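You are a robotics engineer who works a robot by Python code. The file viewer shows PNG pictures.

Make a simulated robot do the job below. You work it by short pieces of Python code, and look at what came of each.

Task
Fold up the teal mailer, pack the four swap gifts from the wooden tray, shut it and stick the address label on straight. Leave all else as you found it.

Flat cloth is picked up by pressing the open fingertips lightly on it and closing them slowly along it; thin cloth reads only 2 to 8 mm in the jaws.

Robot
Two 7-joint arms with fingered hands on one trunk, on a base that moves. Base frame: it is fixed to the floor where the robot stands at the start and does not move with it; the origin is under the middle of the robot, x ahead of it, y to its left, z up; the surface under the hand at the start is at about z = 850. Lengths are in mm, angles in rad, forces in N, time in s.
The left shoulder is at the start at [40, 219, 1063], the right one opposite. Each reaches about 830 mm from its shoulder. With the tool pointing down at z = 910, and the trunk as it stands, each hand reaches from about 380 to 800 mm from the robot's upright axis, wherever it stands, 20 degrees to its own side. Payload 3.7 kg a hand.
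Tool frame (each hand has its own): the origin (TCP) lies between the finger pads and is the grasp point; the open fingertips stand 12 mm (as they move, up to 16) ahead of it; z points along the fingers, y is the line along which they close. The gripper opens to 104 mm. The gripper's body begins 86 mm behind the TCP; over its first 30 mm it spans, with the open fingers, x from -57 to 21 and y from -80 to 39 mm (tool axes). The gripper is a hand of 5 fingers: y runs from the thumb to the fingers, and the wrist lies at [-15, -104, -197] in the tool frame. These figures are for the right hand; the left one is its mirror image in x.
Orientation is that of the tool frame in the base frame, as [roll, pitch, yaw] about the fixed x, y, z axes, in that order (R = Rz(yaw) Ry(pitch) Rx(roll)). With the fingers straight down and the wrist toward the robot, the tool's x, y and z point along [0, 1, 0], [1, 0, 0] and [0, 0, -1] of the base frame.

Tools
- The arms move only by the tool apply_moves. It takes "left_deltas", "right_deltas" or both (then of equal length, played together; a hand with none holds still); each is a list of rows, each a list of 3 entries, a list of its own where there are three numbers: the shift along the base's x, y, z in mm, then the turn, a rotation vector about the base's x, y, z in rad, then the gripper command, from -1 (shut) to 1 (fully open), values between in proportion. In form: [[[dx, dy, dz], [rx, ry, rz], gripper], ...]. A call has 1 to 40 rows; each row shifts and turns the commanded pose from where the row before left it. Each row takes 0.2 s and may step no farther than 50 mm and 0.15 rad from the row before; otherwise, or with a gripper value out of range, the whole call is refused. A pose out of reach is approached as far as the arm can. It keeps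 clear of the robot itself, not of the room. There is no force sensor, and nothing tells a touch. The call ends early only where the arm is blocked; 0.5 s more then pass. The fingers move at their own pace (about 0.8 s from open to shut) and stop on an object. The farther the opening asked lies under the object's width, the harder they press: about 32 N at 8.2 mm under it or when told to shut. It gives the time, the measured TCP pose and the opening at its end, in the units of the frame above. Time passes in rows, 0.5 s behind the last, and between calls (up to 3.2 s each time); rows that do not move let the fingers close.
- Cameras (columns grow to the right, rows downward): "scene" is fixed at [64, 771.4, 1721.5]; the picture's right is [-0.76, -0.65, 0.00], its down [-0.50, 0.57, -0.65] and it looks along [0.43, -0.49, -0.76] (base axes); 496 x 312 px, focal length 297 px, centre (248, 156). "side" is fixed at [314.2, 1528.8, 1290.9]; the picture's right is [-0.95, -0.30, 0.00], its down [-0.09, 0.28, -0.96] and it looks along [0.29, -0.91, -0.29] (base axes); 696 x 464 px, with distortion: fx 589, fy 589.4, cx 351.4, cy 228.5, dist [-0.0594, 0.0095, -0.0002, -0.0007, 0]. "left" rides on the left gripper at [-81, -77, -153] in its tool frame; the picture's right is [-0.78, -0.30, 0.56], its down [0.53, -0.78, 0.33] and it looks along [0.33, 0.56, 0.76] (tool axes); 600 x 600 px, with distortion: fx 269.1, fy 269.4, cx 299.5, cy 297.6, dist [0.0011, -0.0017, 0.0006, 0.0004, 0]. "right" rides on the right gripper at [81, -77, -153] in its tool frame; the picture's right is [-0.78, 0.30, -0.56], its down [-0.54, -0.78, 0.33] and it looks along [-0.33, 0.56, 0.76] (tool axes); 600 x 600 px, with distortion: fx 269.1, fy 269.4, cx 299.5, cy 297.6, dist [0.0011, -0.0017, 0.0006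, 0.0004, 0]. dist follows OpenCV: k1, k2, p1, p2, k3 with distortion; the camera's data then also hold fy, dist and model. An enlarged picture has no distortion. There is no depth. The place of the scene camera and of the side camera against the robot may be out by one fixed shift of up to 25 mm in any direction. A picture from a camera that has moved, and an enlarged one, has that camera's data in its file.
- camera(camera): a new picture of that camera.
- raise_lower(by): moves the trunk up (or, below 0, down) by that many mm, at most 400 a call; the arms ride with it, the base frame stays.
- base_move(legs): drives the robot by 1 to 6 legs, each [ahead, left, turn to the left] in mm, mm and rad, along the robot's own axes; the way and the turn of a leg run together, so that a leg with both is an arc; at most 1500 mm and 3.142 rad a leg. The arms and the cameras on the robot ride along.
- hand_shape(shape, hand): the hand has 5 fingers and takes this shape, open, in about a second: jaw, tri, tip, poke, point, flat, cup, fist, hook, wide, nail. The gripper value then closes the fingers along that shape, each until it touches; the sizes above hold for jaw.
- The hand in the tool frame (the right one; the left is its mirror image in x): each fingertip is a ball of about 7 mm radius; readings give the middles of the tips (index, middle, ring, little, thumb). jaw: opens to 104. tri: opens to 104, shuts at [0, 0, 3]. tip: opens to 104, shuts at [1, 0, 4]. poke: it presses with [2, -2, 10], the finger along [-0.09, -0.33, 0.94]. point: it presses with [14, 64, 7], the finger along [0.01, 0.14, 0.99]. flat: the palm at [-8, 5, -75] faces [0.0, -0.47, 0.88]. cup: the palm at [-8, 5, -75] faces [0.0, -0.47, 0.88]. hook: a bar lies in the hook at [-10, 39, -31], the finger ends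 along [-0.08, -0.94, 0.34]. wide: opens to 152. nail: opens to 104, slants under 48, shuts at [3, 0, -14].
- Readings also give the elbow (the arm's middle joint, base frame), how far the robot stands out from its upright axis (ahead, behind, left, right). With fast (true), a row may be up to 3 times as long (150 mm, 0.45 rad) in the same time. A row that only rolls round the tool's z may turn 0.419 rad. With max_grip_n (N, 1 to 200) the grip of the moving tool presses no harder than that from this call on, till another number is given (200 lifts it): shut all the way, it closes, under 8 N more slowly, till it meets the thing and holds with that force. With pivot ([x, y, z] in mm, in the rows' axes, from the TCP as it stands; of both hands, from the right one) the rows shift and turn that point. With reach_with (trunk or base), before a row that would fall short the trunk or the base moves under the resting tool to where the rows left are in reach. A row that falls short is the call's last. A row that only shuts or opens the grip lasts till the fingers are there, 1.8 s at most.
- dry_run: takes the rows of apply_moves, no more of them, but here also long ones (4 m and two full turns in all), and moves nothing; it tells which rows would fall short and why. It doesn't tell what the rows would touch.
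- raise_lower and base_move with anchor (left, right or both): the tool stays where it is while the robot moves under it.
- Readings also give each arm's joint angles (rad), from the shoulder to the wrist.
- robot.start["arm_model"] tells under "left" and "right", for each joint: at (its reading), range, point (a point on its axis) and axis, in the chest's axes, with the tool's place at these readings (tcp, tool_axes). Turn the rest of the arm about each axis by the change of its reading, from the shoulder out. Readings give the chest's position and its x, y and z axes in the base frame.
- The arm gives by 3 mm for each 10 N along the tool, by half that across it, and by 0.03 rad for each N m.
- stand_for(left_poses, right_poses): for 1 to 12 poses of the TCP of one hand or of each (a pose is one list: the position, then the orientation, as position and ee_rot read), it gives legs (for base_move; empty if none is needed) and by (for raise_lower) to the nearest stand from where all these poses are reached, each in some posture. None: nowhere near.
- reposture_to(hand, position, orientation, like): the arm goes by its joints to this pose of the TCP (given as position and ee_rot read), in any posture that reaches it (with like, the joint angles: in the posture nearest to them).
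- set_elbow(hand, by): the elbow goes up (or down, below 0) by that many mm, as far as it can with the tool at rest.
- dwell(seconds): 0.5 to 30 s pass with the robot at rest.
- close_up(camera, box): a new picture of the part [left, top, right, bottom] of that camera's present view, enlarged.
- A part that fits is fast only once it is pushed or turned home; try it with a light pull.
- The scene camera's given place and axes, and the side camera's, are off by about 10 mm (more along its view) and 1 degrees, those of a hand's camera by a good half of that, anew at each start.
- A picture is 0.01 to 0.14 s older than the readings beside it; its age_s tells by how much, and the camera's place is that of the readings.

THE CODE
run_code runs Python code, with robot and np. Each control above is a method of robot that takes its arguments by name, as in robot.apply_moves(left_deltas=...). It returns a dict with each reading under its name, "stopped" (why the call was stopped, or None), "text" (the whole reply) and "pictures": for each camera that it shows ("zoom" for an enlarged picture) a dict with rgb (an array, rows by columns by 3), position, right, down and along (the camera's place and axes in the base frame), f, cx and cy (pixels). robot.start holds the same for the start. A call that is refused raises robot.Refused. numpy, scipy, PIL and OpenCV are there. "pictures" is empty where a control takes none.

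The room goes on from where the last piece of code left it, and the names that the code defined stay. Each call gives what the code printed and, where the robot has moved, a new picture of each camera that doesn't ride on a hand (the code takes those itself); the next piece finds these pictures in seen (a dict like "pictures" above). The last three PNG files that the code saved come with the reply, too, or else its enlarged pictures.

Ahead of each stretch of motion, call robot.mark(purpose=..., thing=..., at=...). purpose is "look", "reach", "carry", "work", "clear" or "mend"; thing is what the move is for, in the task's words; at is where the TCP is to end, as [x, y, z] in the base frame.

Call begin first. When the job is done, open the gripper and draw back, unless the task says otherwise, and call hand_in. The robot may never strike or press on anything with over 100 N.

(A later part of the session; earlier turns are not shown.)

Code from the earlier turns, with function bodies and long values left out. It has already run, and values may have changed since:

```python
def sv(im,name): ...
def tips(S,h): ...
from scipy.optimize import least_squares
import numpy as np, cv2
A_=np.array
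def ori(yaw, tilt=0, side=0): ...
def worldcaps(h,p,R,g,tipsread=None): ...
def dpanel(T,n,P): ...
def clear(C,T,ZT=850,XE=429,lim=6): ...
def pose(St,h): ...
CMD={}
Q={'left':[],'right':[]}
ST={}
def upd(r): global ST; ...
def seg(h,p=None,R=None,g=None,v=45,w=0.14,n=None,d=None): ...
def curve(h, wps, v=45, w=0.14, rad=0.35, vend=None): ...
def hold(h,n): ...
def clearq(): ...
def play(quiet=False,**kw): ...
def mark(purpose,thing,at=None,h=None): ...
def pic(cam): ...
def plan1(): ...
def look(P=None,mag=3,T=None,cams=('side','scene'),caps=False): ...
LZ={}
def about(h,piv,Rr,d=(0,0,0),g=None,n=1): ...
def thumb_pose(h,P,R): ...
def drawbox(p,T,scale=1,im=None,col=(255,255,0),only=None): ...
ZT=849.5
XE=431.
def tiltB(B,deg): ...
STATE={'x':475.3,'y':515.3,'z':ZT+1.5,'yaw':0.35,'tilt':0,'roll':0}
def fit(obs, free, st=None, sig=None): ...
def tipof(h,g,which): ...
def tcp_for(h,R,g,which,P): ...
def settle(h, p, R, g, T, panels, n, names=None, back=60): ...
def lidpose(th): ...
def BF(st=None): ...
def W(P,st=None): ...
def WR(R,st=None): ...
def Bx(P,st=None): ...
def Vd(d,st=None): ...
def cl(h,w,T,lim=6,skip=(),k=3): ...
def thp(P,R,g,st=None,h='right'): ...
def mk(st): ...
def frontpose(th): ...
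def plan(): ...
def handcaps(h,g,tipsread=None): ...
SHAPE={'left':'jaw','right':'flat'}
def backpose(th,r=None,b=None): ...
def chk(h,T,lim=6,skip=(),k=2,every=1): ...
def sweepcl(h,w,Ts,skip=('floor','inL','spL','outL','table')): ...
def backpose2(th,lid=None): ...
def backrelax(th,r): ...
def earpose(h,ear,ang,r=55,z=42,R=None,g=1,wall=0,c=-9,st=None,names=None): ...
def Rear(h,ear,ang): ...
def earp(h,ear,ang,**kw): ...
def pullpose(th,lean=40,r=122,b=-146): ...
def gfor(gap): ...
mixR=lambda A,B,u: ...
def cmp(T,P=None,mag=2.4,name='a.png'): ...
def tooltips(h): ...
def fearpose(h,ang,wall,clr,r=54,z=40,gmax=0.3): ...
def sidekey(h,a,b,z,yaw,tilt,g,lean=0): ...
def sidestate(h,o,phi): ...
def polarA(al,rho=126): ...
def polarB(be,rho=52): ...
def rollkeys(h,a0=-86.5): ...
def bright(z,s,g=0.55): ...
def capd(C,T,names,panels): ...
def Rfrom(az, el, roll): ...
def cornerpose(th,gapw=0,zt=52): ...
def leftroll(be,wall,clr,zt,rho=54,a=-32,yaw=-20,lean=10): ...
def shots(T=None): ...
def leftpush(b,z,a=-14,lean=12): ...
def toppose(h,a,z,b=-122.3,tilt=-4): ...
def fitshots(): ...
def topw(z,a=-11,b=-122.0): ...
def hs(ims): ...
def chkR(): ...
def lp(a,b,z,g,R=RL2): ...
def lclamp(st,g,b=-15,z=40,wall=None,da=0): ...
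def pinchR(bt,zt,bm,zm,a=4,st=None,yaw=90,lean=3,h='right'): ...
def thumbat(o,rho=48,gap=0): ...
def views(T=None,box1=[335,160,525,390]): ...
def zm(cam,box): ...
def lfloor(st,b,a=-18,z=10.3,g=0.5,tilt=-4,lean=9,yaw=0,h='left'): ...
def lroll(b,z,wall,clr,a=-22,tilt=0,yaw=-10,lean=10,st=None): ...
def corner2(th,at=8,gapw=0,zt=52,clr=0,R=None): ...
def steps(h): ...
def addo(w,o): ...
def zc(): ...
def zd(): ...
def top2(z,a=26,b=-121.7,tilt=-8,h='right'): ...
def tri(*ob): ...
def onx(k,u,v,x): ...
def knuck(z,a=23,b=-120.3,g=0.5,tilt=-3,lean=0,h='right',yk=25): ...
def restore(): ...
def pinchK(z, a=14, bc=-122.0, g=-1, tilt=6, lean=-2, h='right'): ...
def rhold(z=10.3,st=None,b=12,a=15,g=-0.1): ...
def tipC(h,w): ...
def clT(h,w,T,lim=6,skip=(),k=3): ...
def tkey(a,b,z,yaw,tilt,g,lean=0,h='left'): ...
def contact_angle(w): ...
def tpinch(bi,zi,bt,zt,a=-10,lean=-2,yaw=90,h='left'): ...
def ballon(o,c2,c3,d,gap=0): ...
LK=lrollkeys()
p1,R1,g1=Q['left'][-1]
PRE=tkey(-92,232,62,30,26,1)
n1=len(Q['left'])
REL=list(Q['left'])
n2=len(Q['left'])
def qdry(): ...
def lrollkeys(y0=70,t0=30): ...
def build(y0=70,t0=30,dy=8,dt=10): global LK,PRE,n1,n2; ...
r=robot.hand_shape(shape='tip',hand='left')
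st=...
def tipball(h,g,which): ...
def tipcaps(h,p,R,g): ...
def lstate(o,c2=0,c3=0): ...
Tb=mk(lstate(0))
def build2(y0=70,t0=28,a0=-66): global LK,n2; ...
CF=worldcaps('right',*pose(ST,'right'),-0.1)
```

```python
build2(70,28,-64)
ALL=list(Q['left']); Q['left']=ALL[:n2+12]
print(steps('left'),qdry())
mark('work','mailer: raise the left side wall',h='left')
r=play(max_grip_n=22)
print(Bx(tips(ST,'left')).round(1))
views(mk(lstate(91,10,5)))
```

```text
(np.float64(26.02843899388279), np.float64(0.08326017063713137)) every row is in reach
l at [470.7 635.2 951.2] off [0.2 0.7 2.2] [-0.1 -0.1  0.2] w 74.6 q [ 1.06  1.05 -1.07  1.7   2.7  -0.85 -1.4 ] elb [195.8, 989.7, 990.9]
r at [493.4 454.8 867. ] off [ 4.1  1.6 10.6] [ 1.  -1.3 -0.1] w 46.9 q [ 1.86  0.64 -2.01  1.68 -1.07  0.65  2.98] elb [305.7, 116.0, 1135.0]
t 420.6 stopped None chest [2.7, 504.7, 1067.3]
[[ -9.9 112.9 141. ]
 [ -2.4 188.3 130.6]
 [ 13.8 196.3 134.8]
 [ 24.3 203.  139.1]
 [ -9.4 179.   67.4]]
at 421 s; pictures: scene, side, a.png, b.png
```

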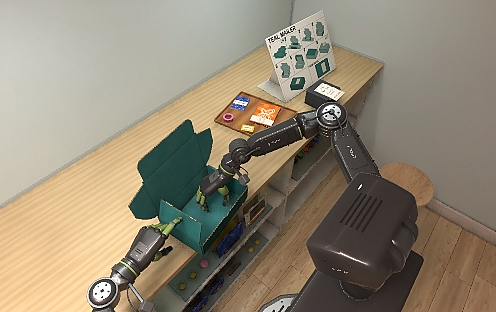

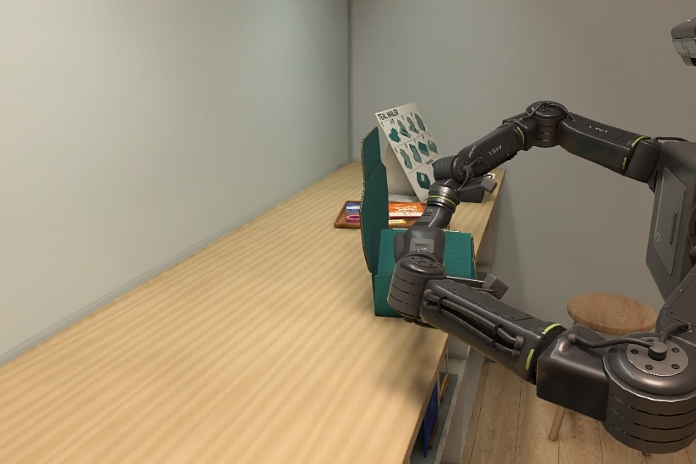

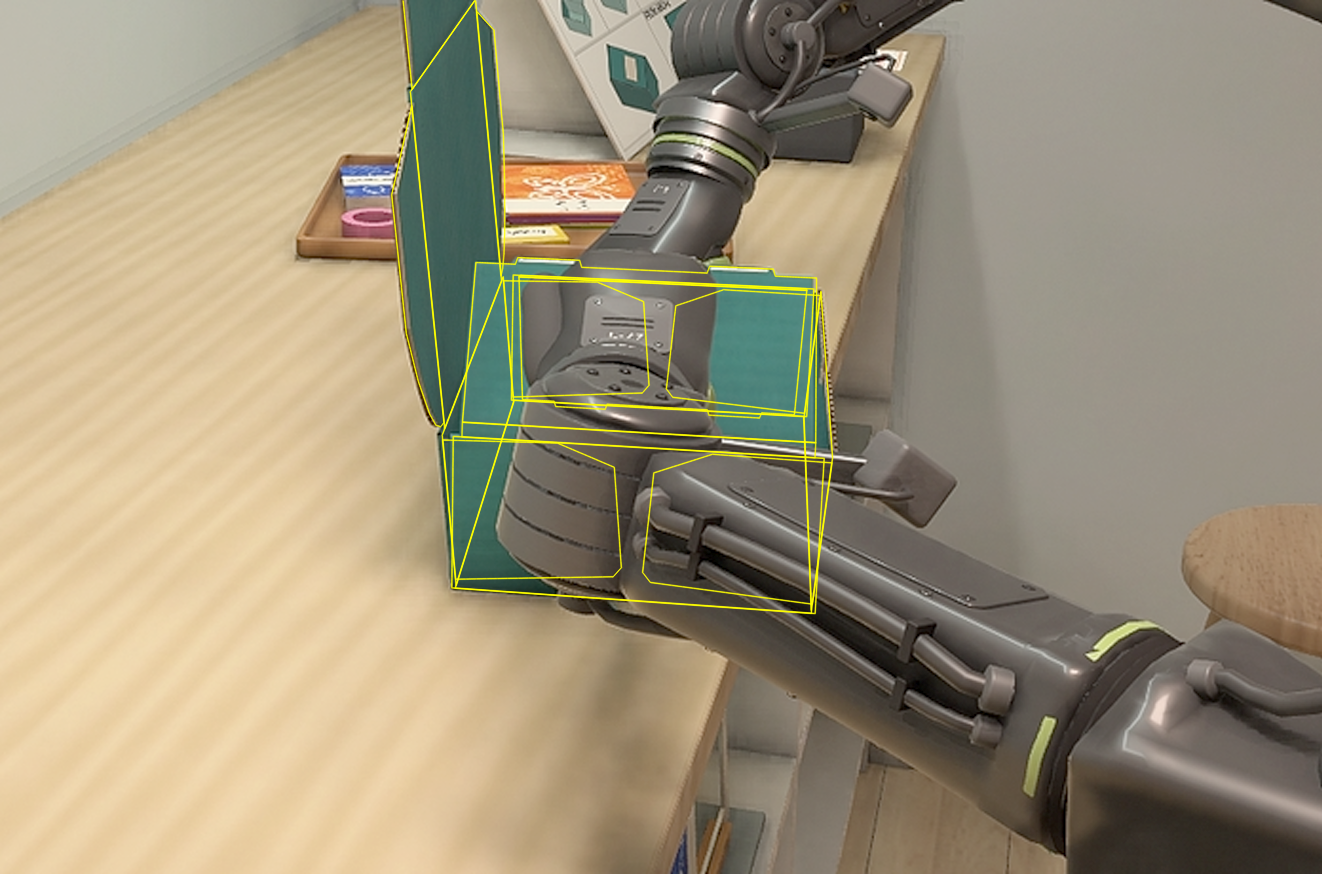

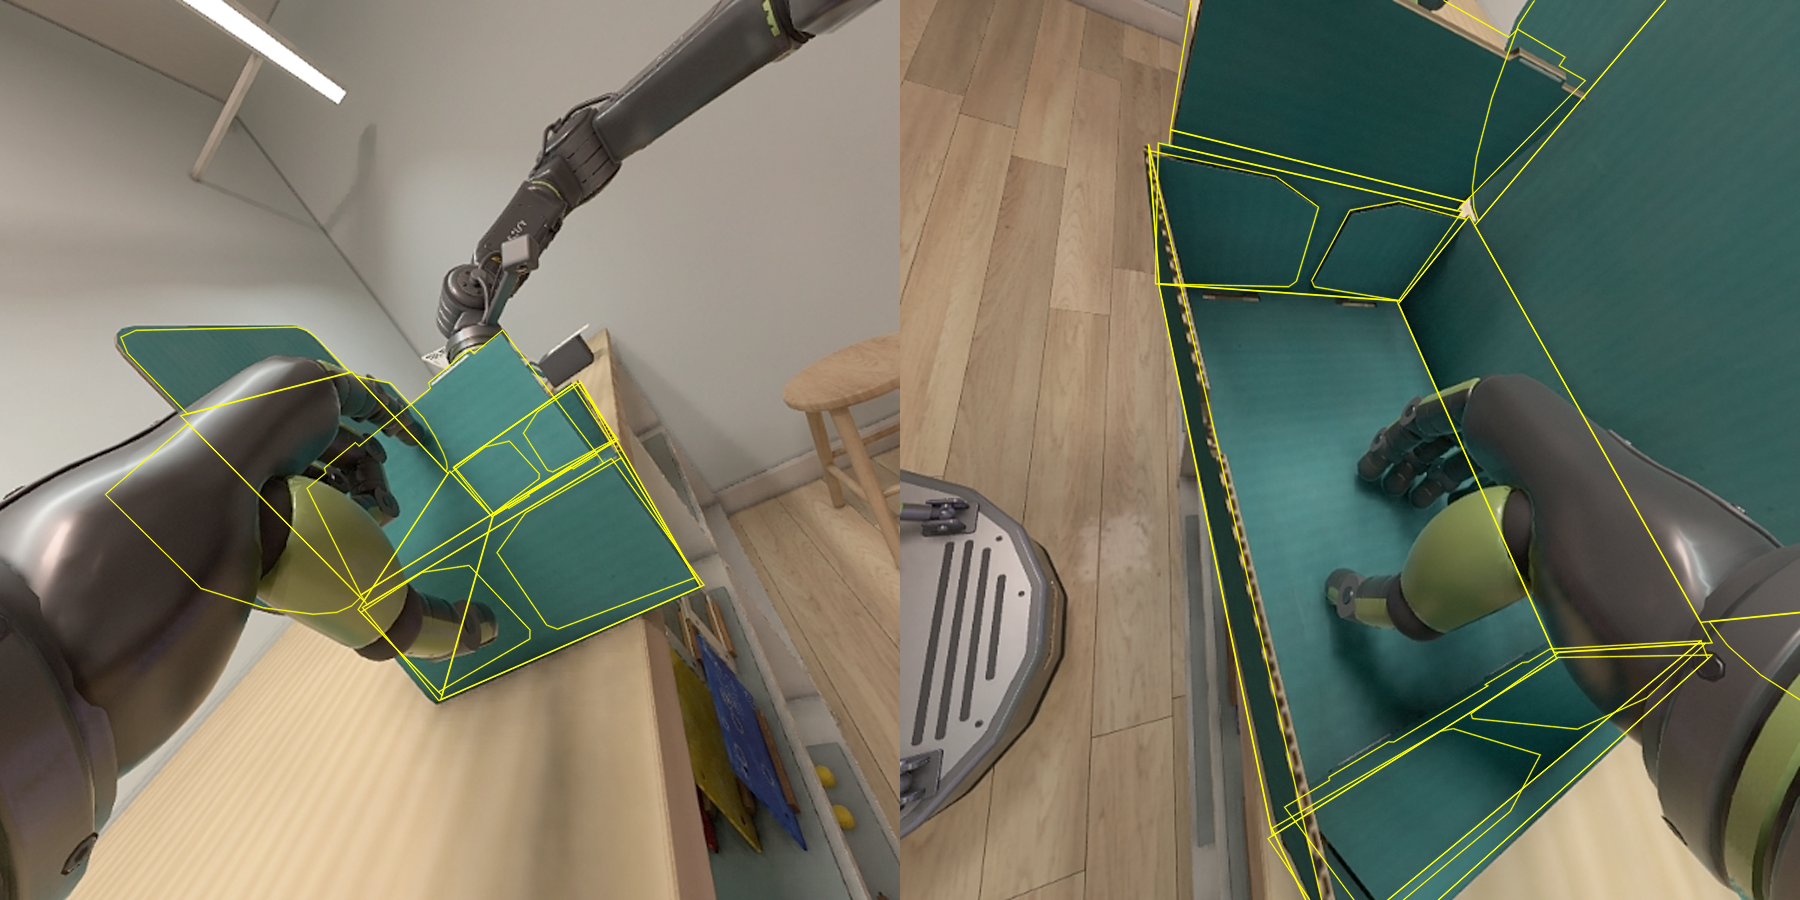

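```python
print(ST['left_fingertips'],ST['left_gripper_width'],CMD['left'][2],tipball('left',CMD['left'][2],'index'),tipball('left',CMD['left'][2],'thumb'))
print(ballon(91,10,5,42),Bx(CMD['left'][0]),Bx(pose(ST,'left')[0]))
z=zm('left',[200,200,400,400]); sv(bright(z,1.5,0.7),'a1.png')
```

```text
[[-0.6, 54.6, 1.1], [8.9, -4.3, -46.8], [25.4, -6.6, -54.9], [36.2, -8.0, -62.3], [0.0, -44.3, 2.7]] 74.6 0.3938979383534216 [-0.42 39.97  4.06] [ -0.39 -44.09   0.3 ]
[119.98 125.96] [ -9.72 150.19  99.48] [ -9.43 150.85 101.7 ]
at 421 s; pictures: a1.png
```

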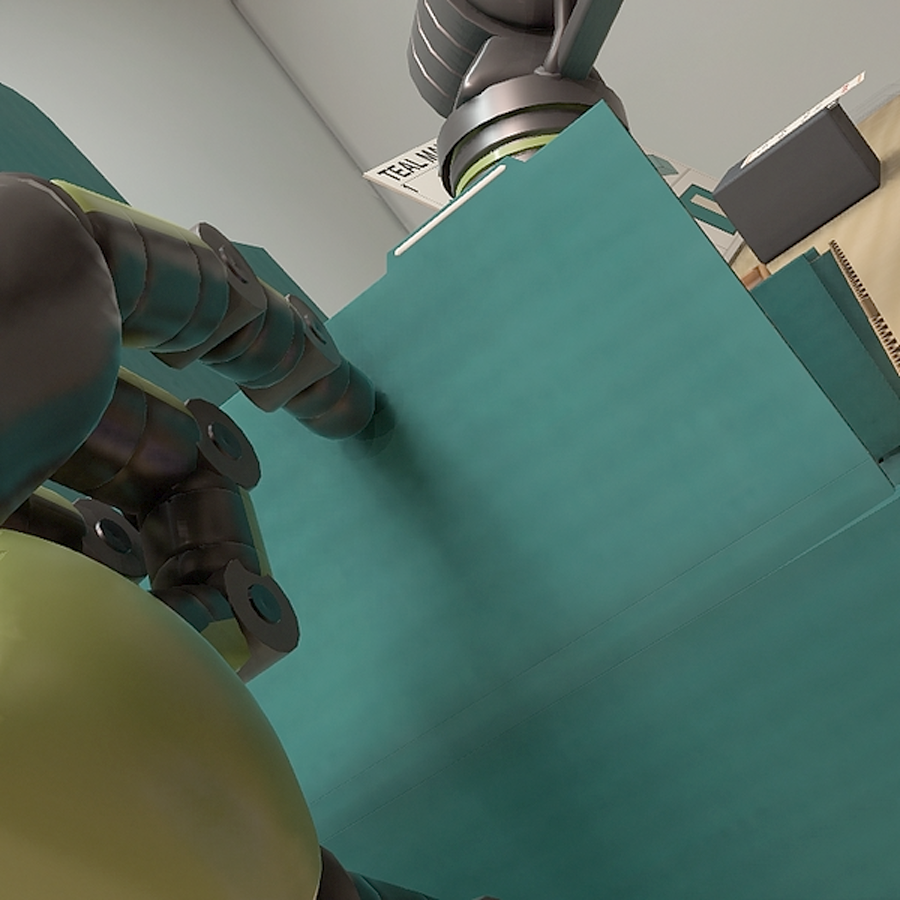

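```python
def tpinch2(bi,zi,bt,zt,Ti,a=-10,lean=-2,yaw=90):
    def mkw(x):
        R=WR(ori(-yaw,x[0],-lean)); return W([a,bi,zi])-R@Ti,R,float(x[1])
    def f(x):
        p,R,g=mkw(x); P=Bx(p+R@tipball('left',g,'thumb')); return [P[1]-bt,P[2]-zt]
    x=least_squares(f,[35,0.0],bounds=([-40,-1],[70,1])).x
    return mkw(x),x
Ti=A_([-0.6,54.6,1.1])
st=fit([('r',1585-900,97,'inL',76,280.6,0),('l',503,332,'inL',-76,280.6,0),('z1',476,264,'inL',76,280.6,0),('z1',816,279,'inL',-76,280.6,0),('l',703,585,'outL',-83,125.7,-1.5),('l',440,702,'outL',83,125.7,-1.5),('l',620,453,'outL',-83,200.8,-1.5),('r',1203-900,297,'floor',-60,119.3),('r',1259-900,300,'floor',-26.5,119.3),('r',1336-900,303,'floor',26.5,119.3)],['x','y','yaw','outL','spL','inL'],lstate(91,10,5),sig={'spL':6,'inL':6,'outL':3})
clearq(); KK=[]
for c2,c3,d,bt,zt in [(22,14,51,171,66),(31,24,44,153,59),(38,37,39,141,55),(43,52,36.5,134.5,52)]:
    bi,zi=ballon(91,c2,c3,d); w,x=tpinch2(bi,zi,bt,zt,Ti); KK.append(((91,c2,c3),w)); Q['left'].append(w)
    C=tipcaps('left',w[0],w[1],-0.8); C=[c for c in C if c[0][:3] in('mid','rin','lit','hee','fla','wri','cam')]
    print(x.round(2),w[0].round(0),[(round(float(a),1),b,c) for a,b,c in clear(C,mk(lstate(91,c2,c3)),ZT,XE,lim=15)][:3])
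print(steps('left'),qdry())
```

```text
{'x': 501.7, 'y': 485.4, 'yaw': 8.4, 'outL': 89.4, 'spL': 13.3, 'inL': 8.7} res [1.  1.7 0.5 0.8 1.  1.1 4.2 0.7 0.5 0.2]
[41.2  0.3] [472. 624. 943.] []
[41.4  -0.15] [473. 615. 928.] []
[38.95 -0.62] [474. 612. 916.] []
[34.11 -0.99] [474. 613. 906.] [(7.1, 'midK', 'spL'), (7.4, 'midK', 'inL'), (8.9, 'midK', 'outL')]
(np.float64(17.26969847685455), np.float64(0.10207388059483068)) every row is in reach
at 421 s; pictures: scene, side
```

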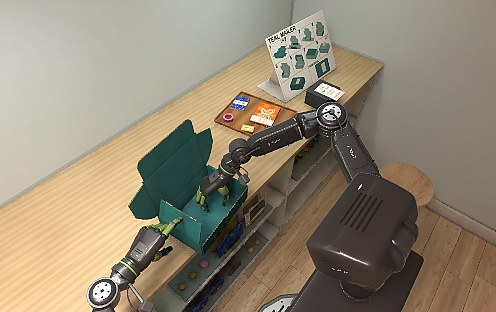

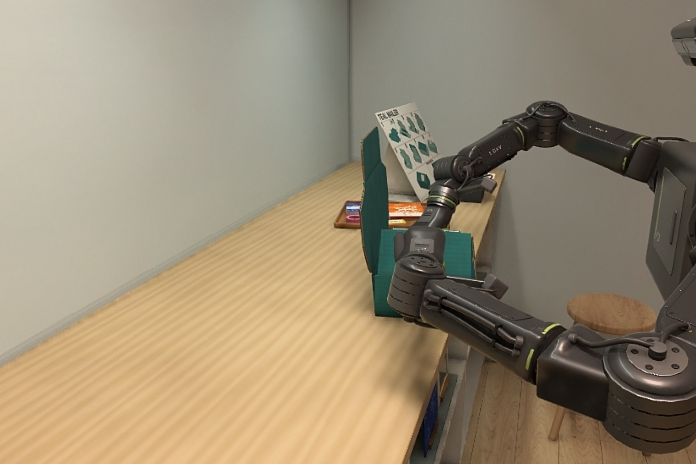

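```python
for k in ('x','y','yaw'): STATE[k]=0.5*(STATE[k]+st[k]) if k!='yaw' else 8.2
clearq(); KK=[]
for c2,c3,d,bt,zt in [(22,14,55,170,64),(29,21,52,158,58),(35,30,49,148,54),(40,41,46,140,52),(43,53,44,134.5,50)]:
    bi,zi=ballon(90,c2,c3,d); w,x=tpinch2(bi,zi,bt,zt,Ti); KK.append(((90,c2,c3),w)); Q['left'].append(w); print(x.round(2),w[0].round(0))
hold('left',1)
print(steps('left'),qdry())
mark('work','mailer: roll the left inner wall over',h='left')
r=play()
print(ST['left_fingertips']); print(Bx(tips(ST,'left')).round(1))
views(mk(lstate(90,43,53)))
```

```text
[44.    0.42] [472. 621. 945.]
[43.28  0.26] [473. 612. 935.]
[40.83 -0.02] [474. 607. 925.]
[36.6  -0.41] [474. 605. 915.]
[32.16 -0.77] [474. 607. 907.]
(np.float64(13.784879046484022), np.float64(0.07734112219175897)) every row is in reach
l at [475.3 606.  910.3] off [ 1.2 -0.8  3.3] [-0.1 -0.2  0.2] w 42.2 q [ 1.19  0.97 -1.21  1.74  2.33 -0.79 -1.1 ] elb [226.1, 974.6, 1004.1]
r at [493.  454.3 867.2] off [ 3.7  1.1 10.8] [ 1.1 -1.2 -0.1] w 46.9 q [ 1.86  0.64 -2.01  1.68 -1.07  0.65  2.98] elb [305.7, 116.0, 1135.0]
t 422.3 stopped None chest [2.0, 504.9, 1067.0]
[[0.3, 33.8, 3.9], [8.7, -4.2, -48.1], [24.7, -7.0, -56.2], [36.2, -8.0, -62.3], [0.0, -19.2, 1.8]]
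[[ -7.8  91.6  75.6]
 [ -1.5 151.7  99.5]
 [ 14.1 158.7 105.3]
 [ 25.4 163.1 110.3]
 [ -8.3 137.5  49. ]]
at 422 s; pictures: scene, side, a.png, b.png
```

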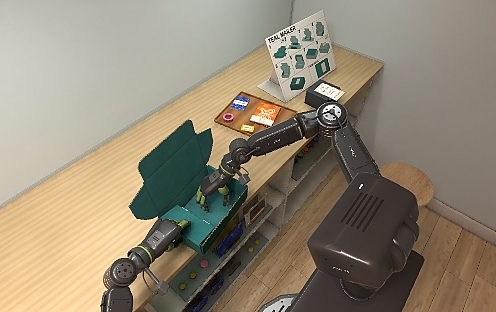

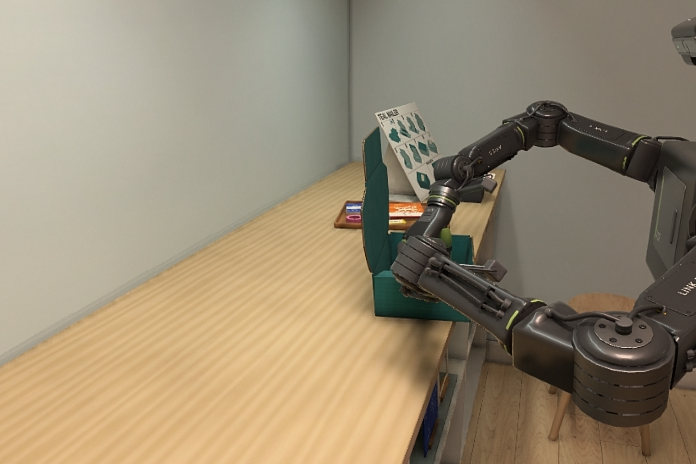

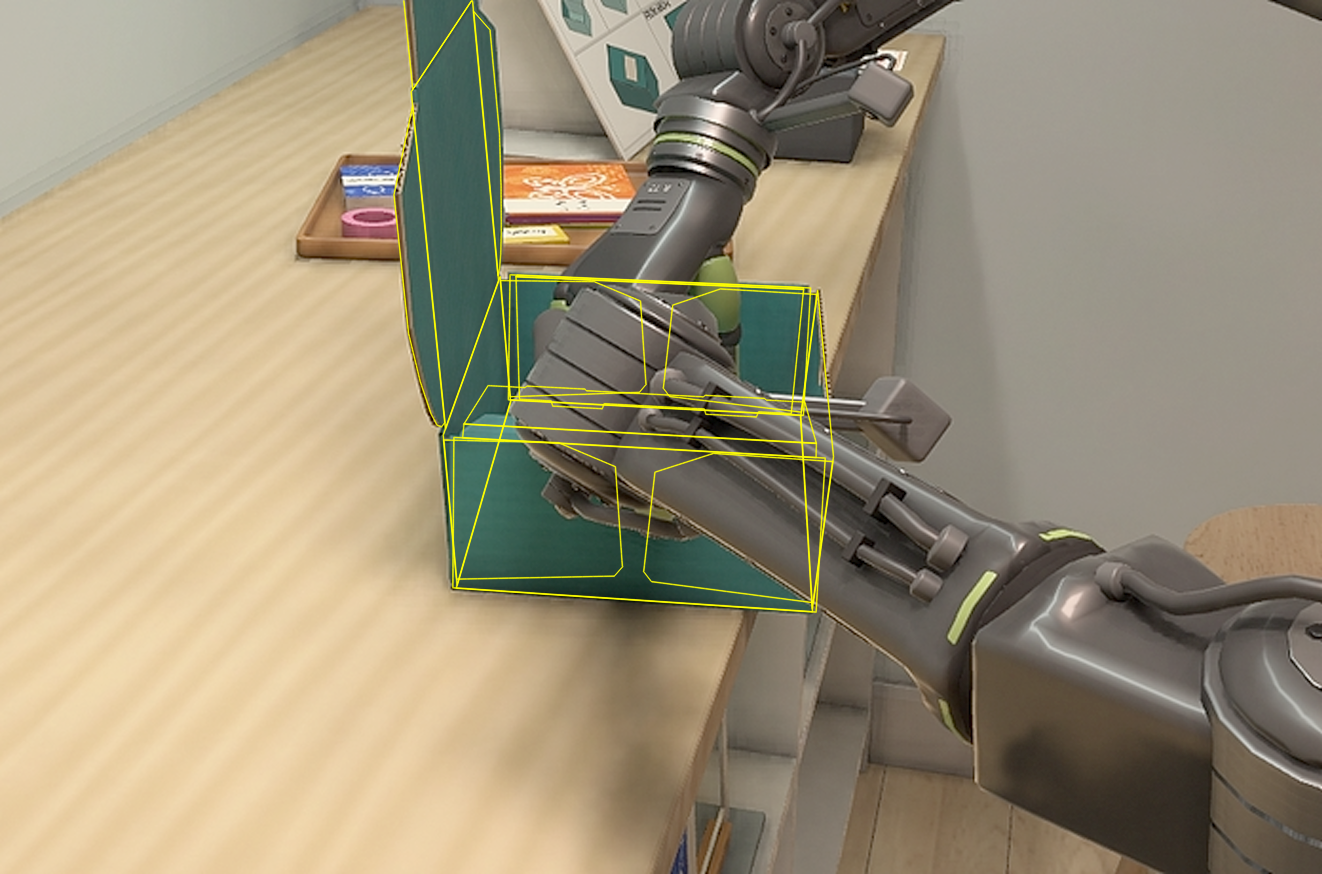

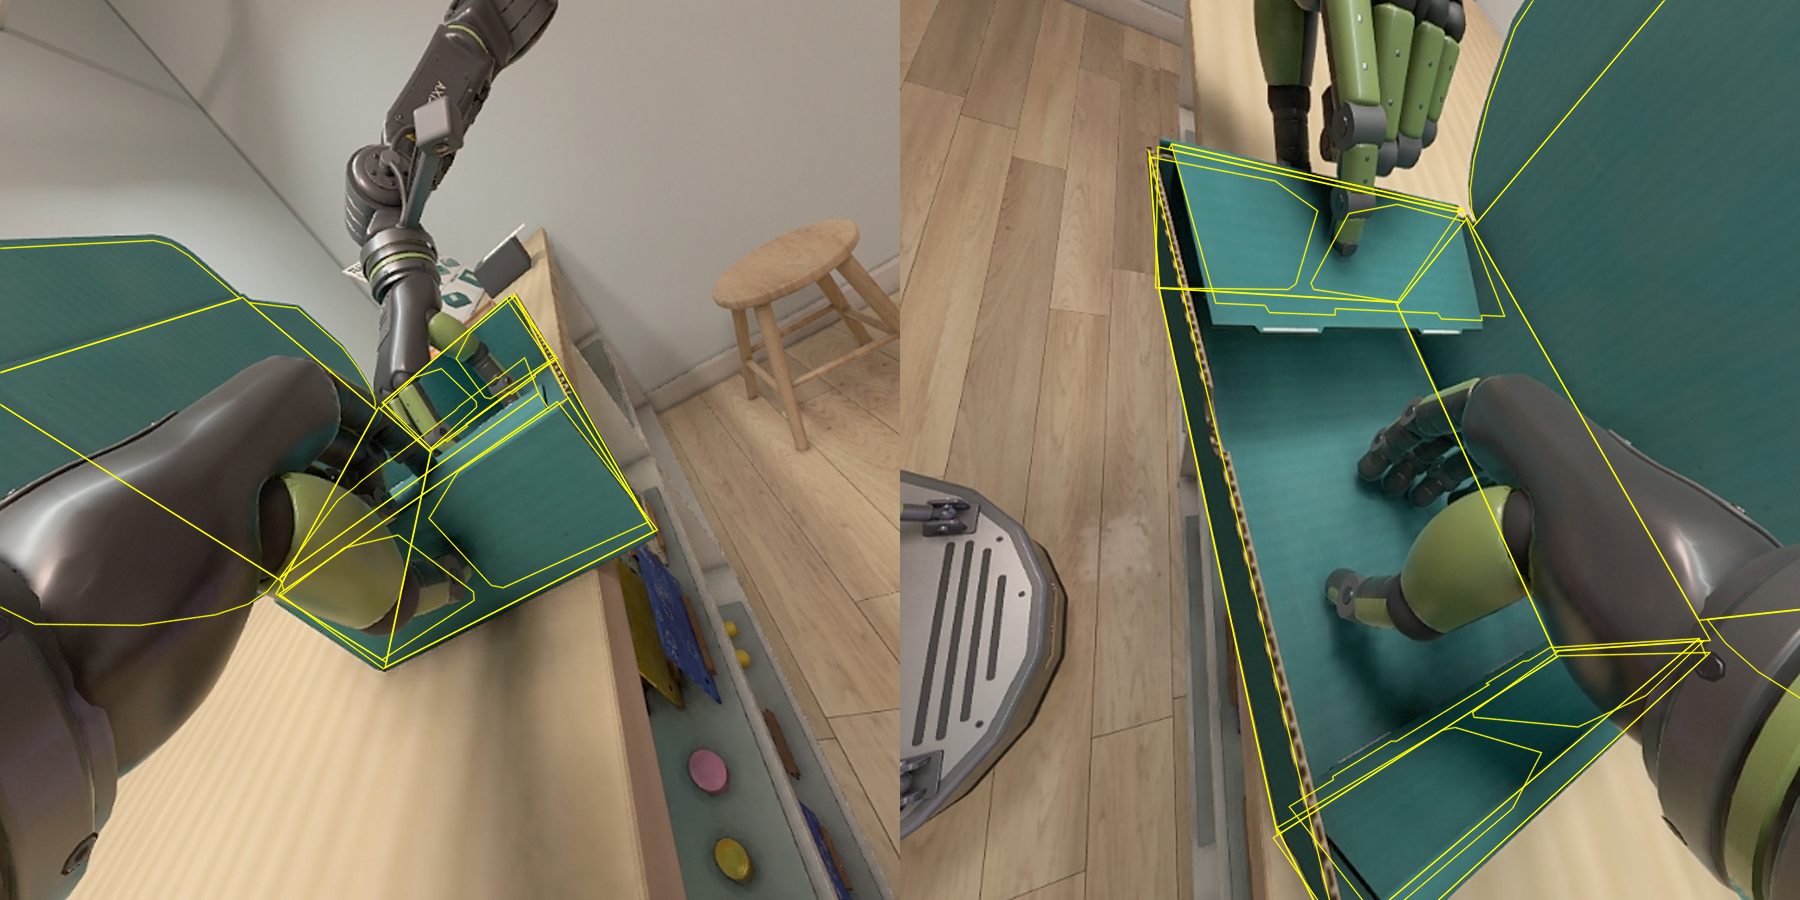

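```python
zl=zm('left',[250,230,400,380]); LZ['z8']=(zl,1.5); zr=zm('right',[155,70,405,240]); LZ['z9']=(zr,1.5)
print(zl['rgb'].shape,zr['rgb'].shape)
Tq=mk(lstate(87,43,72))
sv(hs([drawbox(zl,Tq,1.5,bright(zl,1.5,0.6),only=['outL','spL','inL','front','feL']),drawbox(zr,Tq,1.5,bright(zr,1.5,0.6),only=['outL','spL','inL','floor'])]),'a1.png')
```

```text
(600, 600, 3) (600, 600, 3)
at 422 s; pictures: a1.png
```

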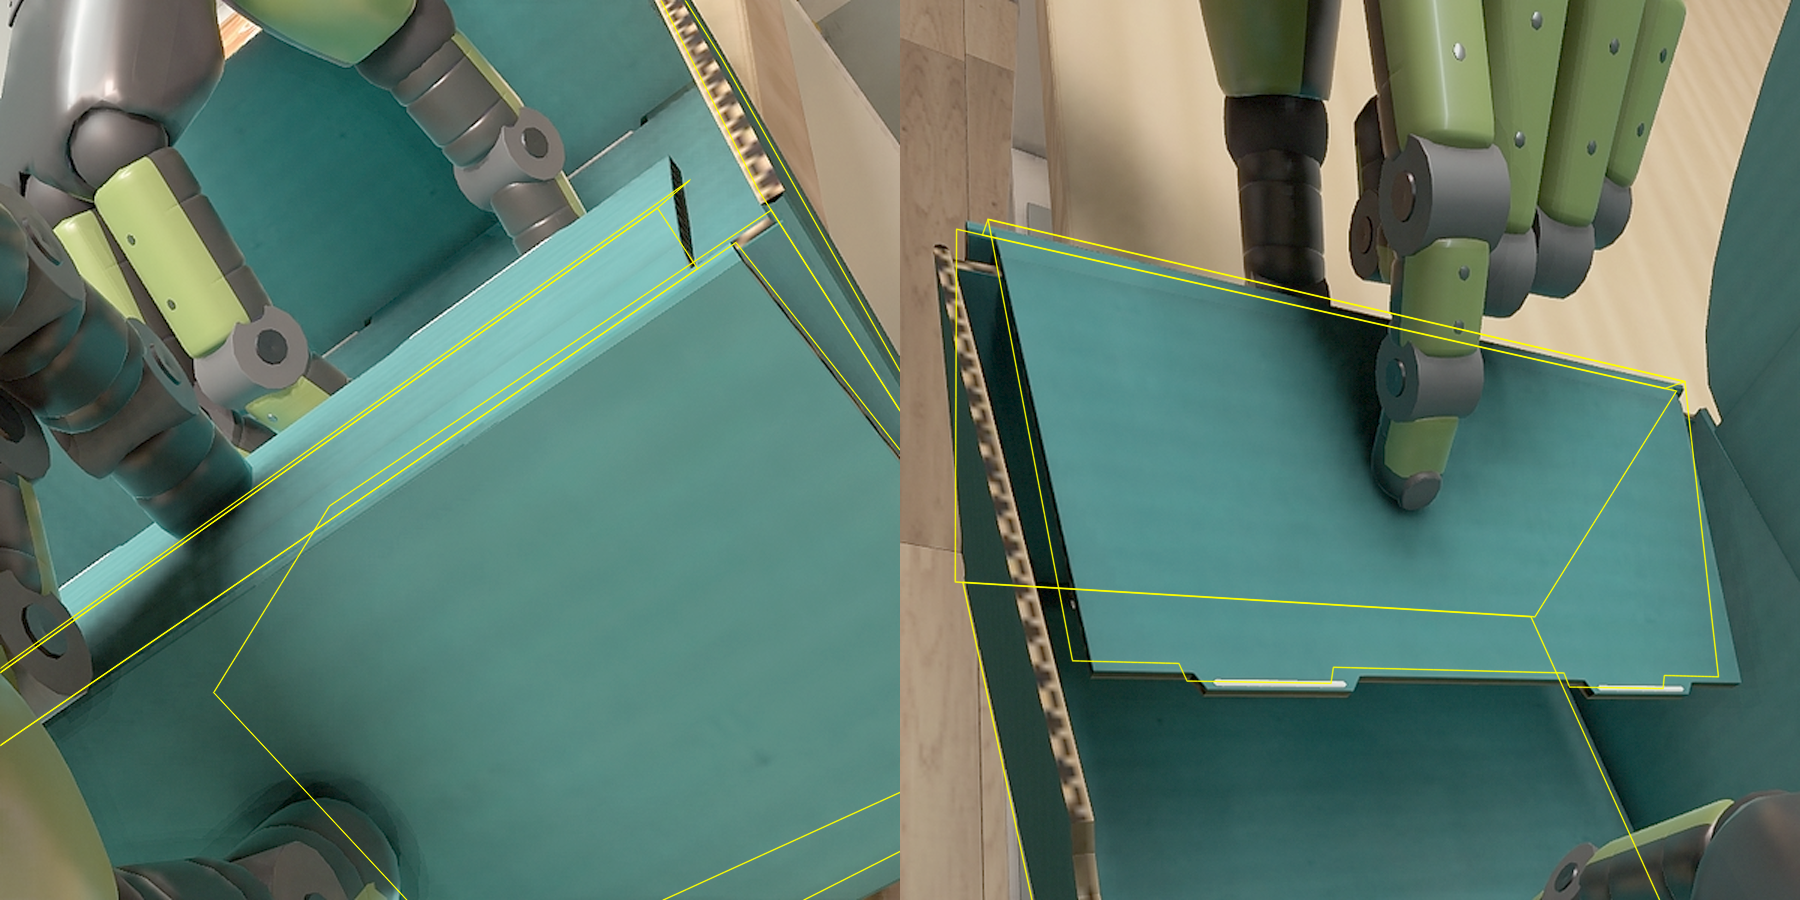

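```python
def thumbkey(bt,zt,tilt,yt,g,a=-9,lean=-2):
    R=WR(ori(-90,tilt,-lean)); return W([a,bt,zt])-R@A_([0,yt,1.5]),R,float(g)
clearq()
for bt,zt,tilt,yt,g in [(135.5,47.5,29,-16,-0.85),(134.5,48,26,-13,-0.93),(134,48.5,23.5,-10.5,-1),(133.5,49,21.5,-8.5,-1)]:
    Q['left'].append(thumbkey(bt,zt,tilt,yt,g))
hold('left',1)
print([Bx(w[0]).round(1) for w in Q['left']],Bx(CMD['left'][0]))
print(steps('left'),qdry())
mark('work','mailer: pinch the left inner wall against the ears',h='left')
r=play(max_grip_n=22)
print(ST['left_fingertips']); print(Bx(tips(ST,'left')).round(1))
def lz(Tq=None):
    zl=zm('left',[250,230,400,380]); LZ['z8']=(zl,1.5); zr=zm('right',[155,70,405,240]); LZ['z9']=(zr,1.5)
    f=lambda z,on: bright(z,1.5,0.55) if Tq is None else drawbox(z,Tq,1.5,bright(z,1.5,0.55),only=on)
    sv(hs([f(zl,['outL','spL','inL']),f(zr,['outL','spL','inL','floor'])]),'a1.png')
lz()
```

```text
[array([ -9.1, 122.2,  56.6]), array([ -9.1, 123.5,  55. ]), array([ -9.1, 125. ,  54.1]), array([ -9.1, 126.1,  53.5]), array([ -9.1, 126.1,  53.5])] [ -9.44 123.2   57.51]
(np.float64(1.9630822664953604), np.float64(0.055230426121030005)) every row is in reach
l at [475.  607.3 905.7] off [ 1.  -2.5  2.7] [-0.2 -0.4  0.5] w 39.3 q [ 1.34  0.93 -1.32  1.75  2.15 -0.86 -0.88] elb [235.9, 968.7, 1024.3]
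r at [491.6 454.7 867.1] off [ 2.3  1.5 10.7] [ 1.2 -1.4  0. ] w 46.8 q [ 1.86  0.64 -2.01  1.68 -1.07  0.65  2.98] elb [305.4, 113.7, 1136.8]
t 423.6 stopped None chest [2.1, 504.4, 1067.1]
[[-0.9, 30.5, 2.4], [8.5, -4.0, -50.9], [25.0, -6.2, -58.8], [37.3, -7.6, -65.4], [-0.8, -18.6, 1.2]]
[[ -9.1  94.3  65.3]
 [ -2.2 146.3 102.3]
 [ 14.  151.6 109.4]
 [ 26.  155.6 115.5]
 [ -9.3 140.4  48.2]]
at 424 s; pictures: scene, side, a1.png
```

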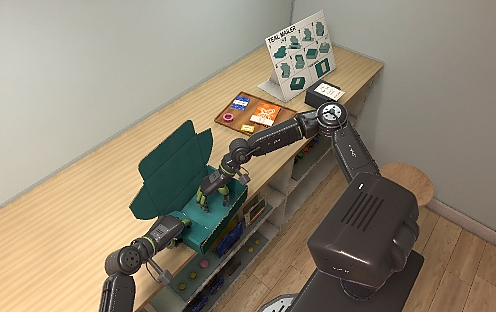

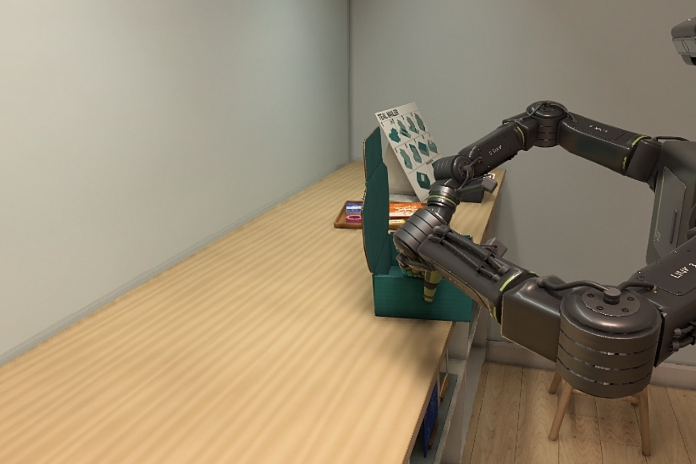

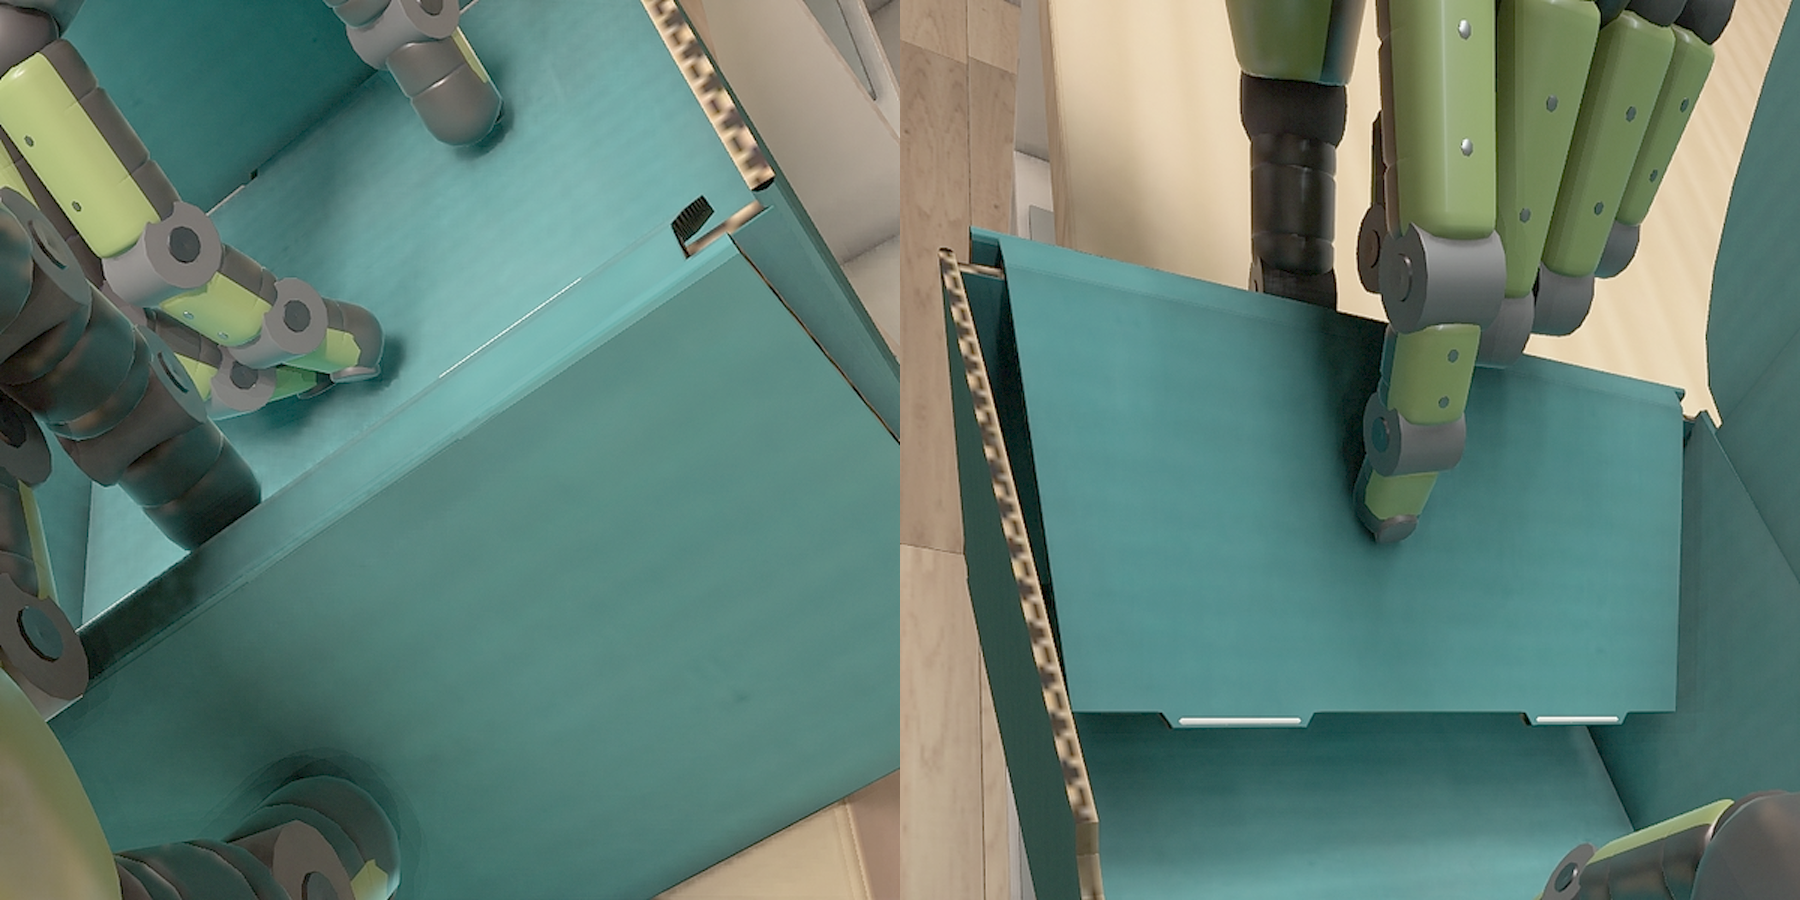

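```python
pl=pic('left'); LZ['l']=(pl,1.5); pr=pic('right'); LZ['r']=(pr,1.5)
z=zm('side',[365,255,485,335]); LZ['z5']=(z,1.5)
st=fit([('z8',731,235,'outL',-83,200.8,-1.5),('z9',1072-900,712,'inL',-76,280.6,-1.5),('z9',1676-900,710,'inL',76,280.6,-1.5),('z9',1000-900,247,'inL',-79,207.6,-1.5),('z9',1681-900,398,'inL',79,207.6,-1.5),('z9',972-900,229,'outL',-83,200.8,0),('z8',765,185,'front',-156.4,122.6,0),('z9',946-900,252,'front',-156.4,122.6,0)],['x','y','outL','spL','inL','front'],lstate(86,43,85),sig={'x':2,'y':2,'spL':8,'outL':5,'front':3})
Tq=mk(st); print([(n,round(dpanel(Tq,'outL',p[None])[0],1),round(dpanel(Tq,'inL',p[None])[0],1)) for n,p in zip('it',tips(ST,'left')[[0,4]])])
sv(drawbox(z,Tq,1.5,bright(z,1.5,0.6),only=['outL']),'a1.png')
sv(hs([drawbox(pl,Tq,1.5,bright(pl,1.5,0.6),only=['outL','front']),drawbox(pr,Tq,1.5,bright(pr,1.5,0.6),only=['outL','inL','floor'])]),'a2.png')
```

```text
{'x': 501.9, 'y': 487.6, 'outL': 89.4, 'spL': 66.8, 'inL': 59.2, 'front': 85.7} res [0.6 1.2 0.4 0.4 3.2 1.7 0.6 0.1]
[('i', np.float64(31.8), np.float64(2.8)), ('t', np.float64(11.4), np.float64(34.8))]
at 426 s; pictures: a1.png, a2.png
```

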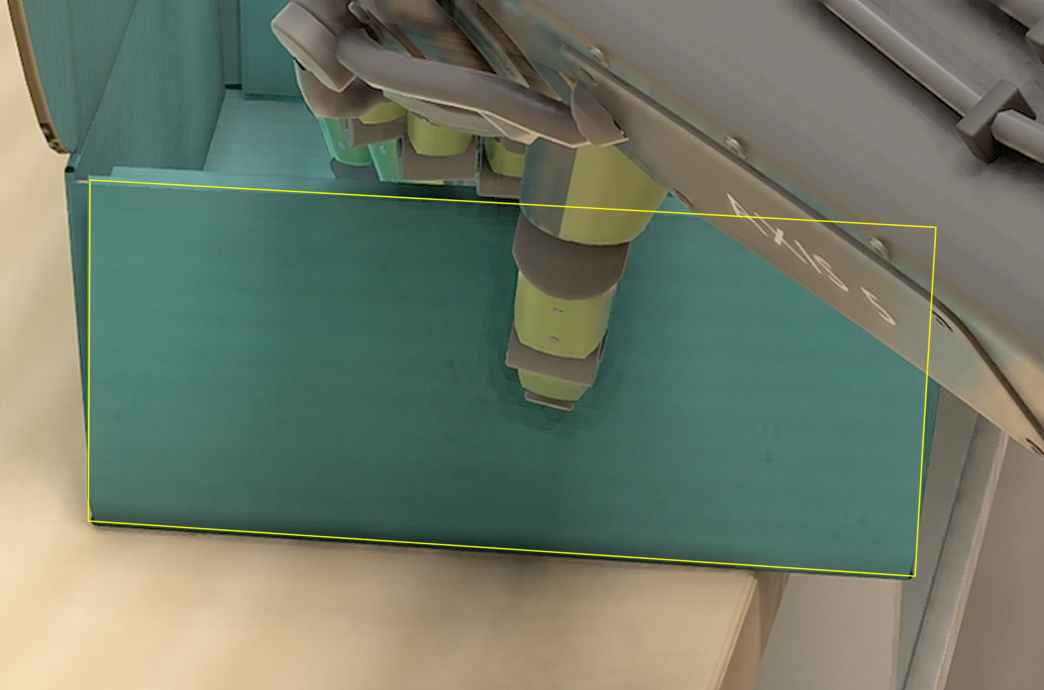

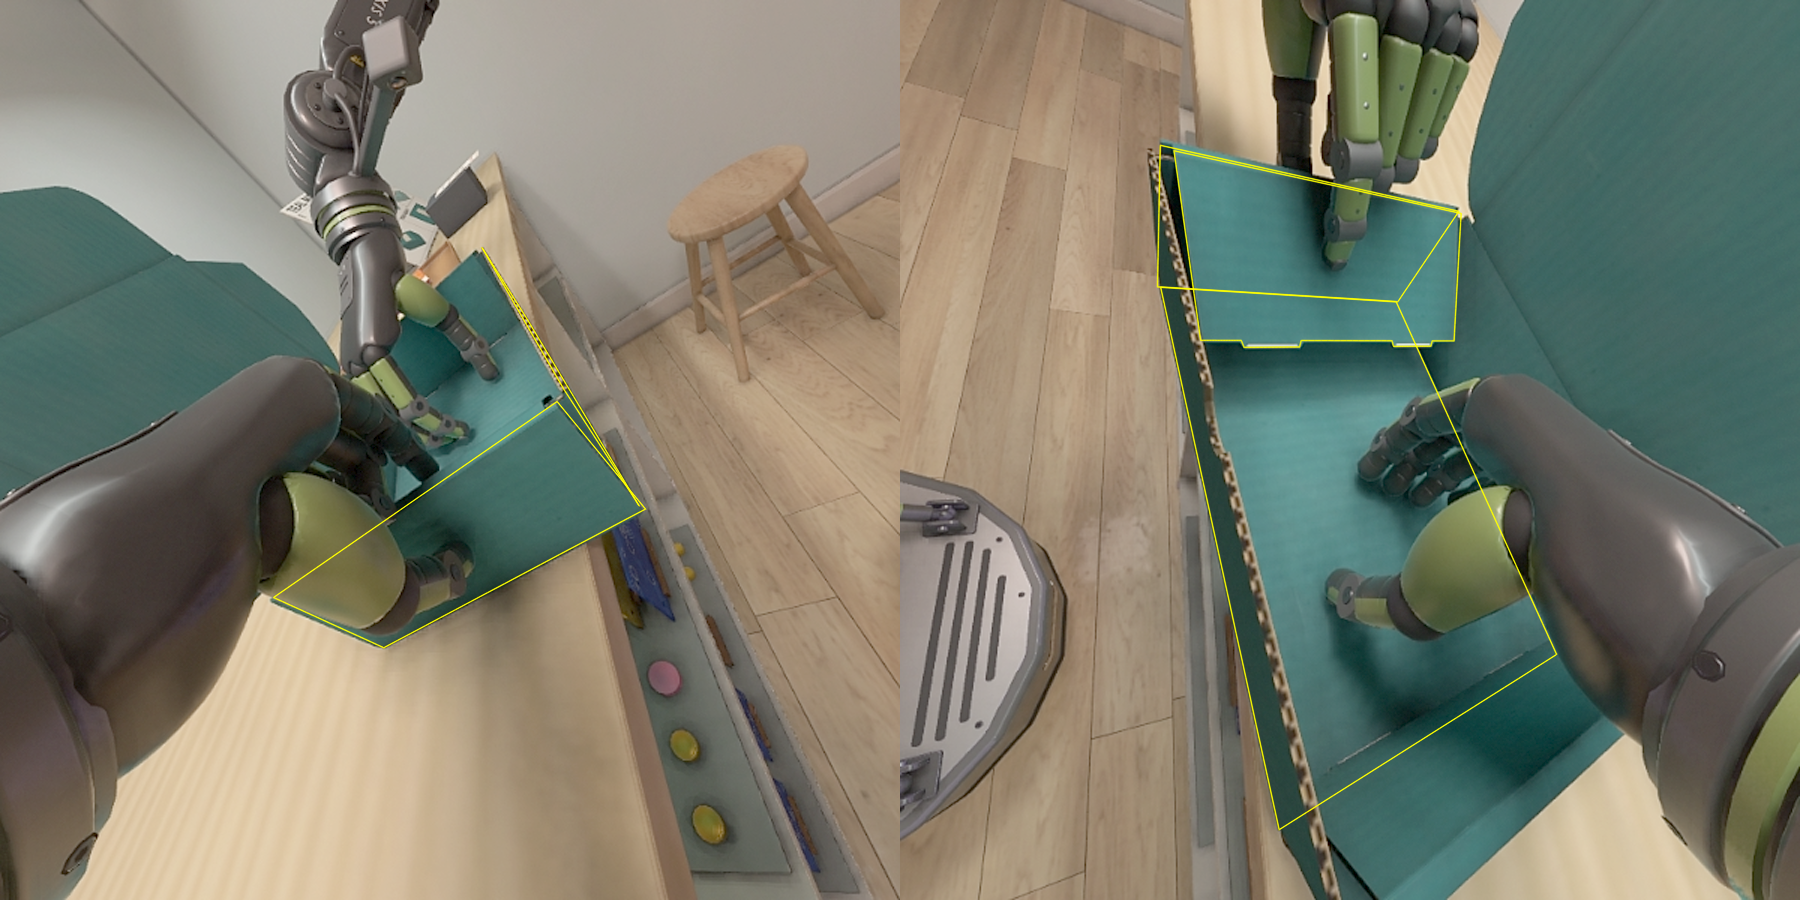

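```python
print(ST['left_fingertips'],ST['left_gripper_width'])
clearq(); p,R,g=CMD['left']
seg('left',p+Vd([0,-0.5,0]),R,-1,n=3)
mark('work','mailer: pinch the left inner wall against the ears',h='left')
r=play(max_grip_n=32)
print(ST['left_fingertips']); print(Bx(tips(ST,'left')).round(1))
lz()
```

```text
[[-0.9, 30.5, 2.4], [8.5, -4.0, -50.9], [25.0, -6.2, -58.8], [37.3, -7.6, -65.4], [-0.8, -18.6, 1.2]] 39.3
l at [474.8 606.4 905.3] off [ 0.7 -2.9  2.3] [-0.1 -0.3  0.3] w 38.8 q [ 1.34  0.93 -1.32  1.76  2.14 -0.85 -0.88] elb [235.9, 968.7, 1024.3]
r at [491.6 454.9 866.8] off [ 2.3  1.7 10.4] [ 1.1 -1.3  0. ] w 47.2 q [ 1.86  0.63 -2.01  1.68 -1.07  0.65  2.98] elb [305.4, 113.7, 1136.8]
t 426.8 stopped None chest [2.1, 504.8, 1067.0]
[[0.0, 30.1, 3.8], [8.5, -4.0, -50.9], [25.0, -6.2, -58.8], [37.3, -7.6, -65.4], [-0.8, -18.6, 1.2]]
[[ -8.5  93.3  63.4]
 [ -2.4 145.4 101.9]
 [ 13.8 150.6 109. ]
 [ 25.8 154.6 115.1]
 [ -9.6 139.5  47.8]]
at 427 s; pictures: scene, side, a1.png
```

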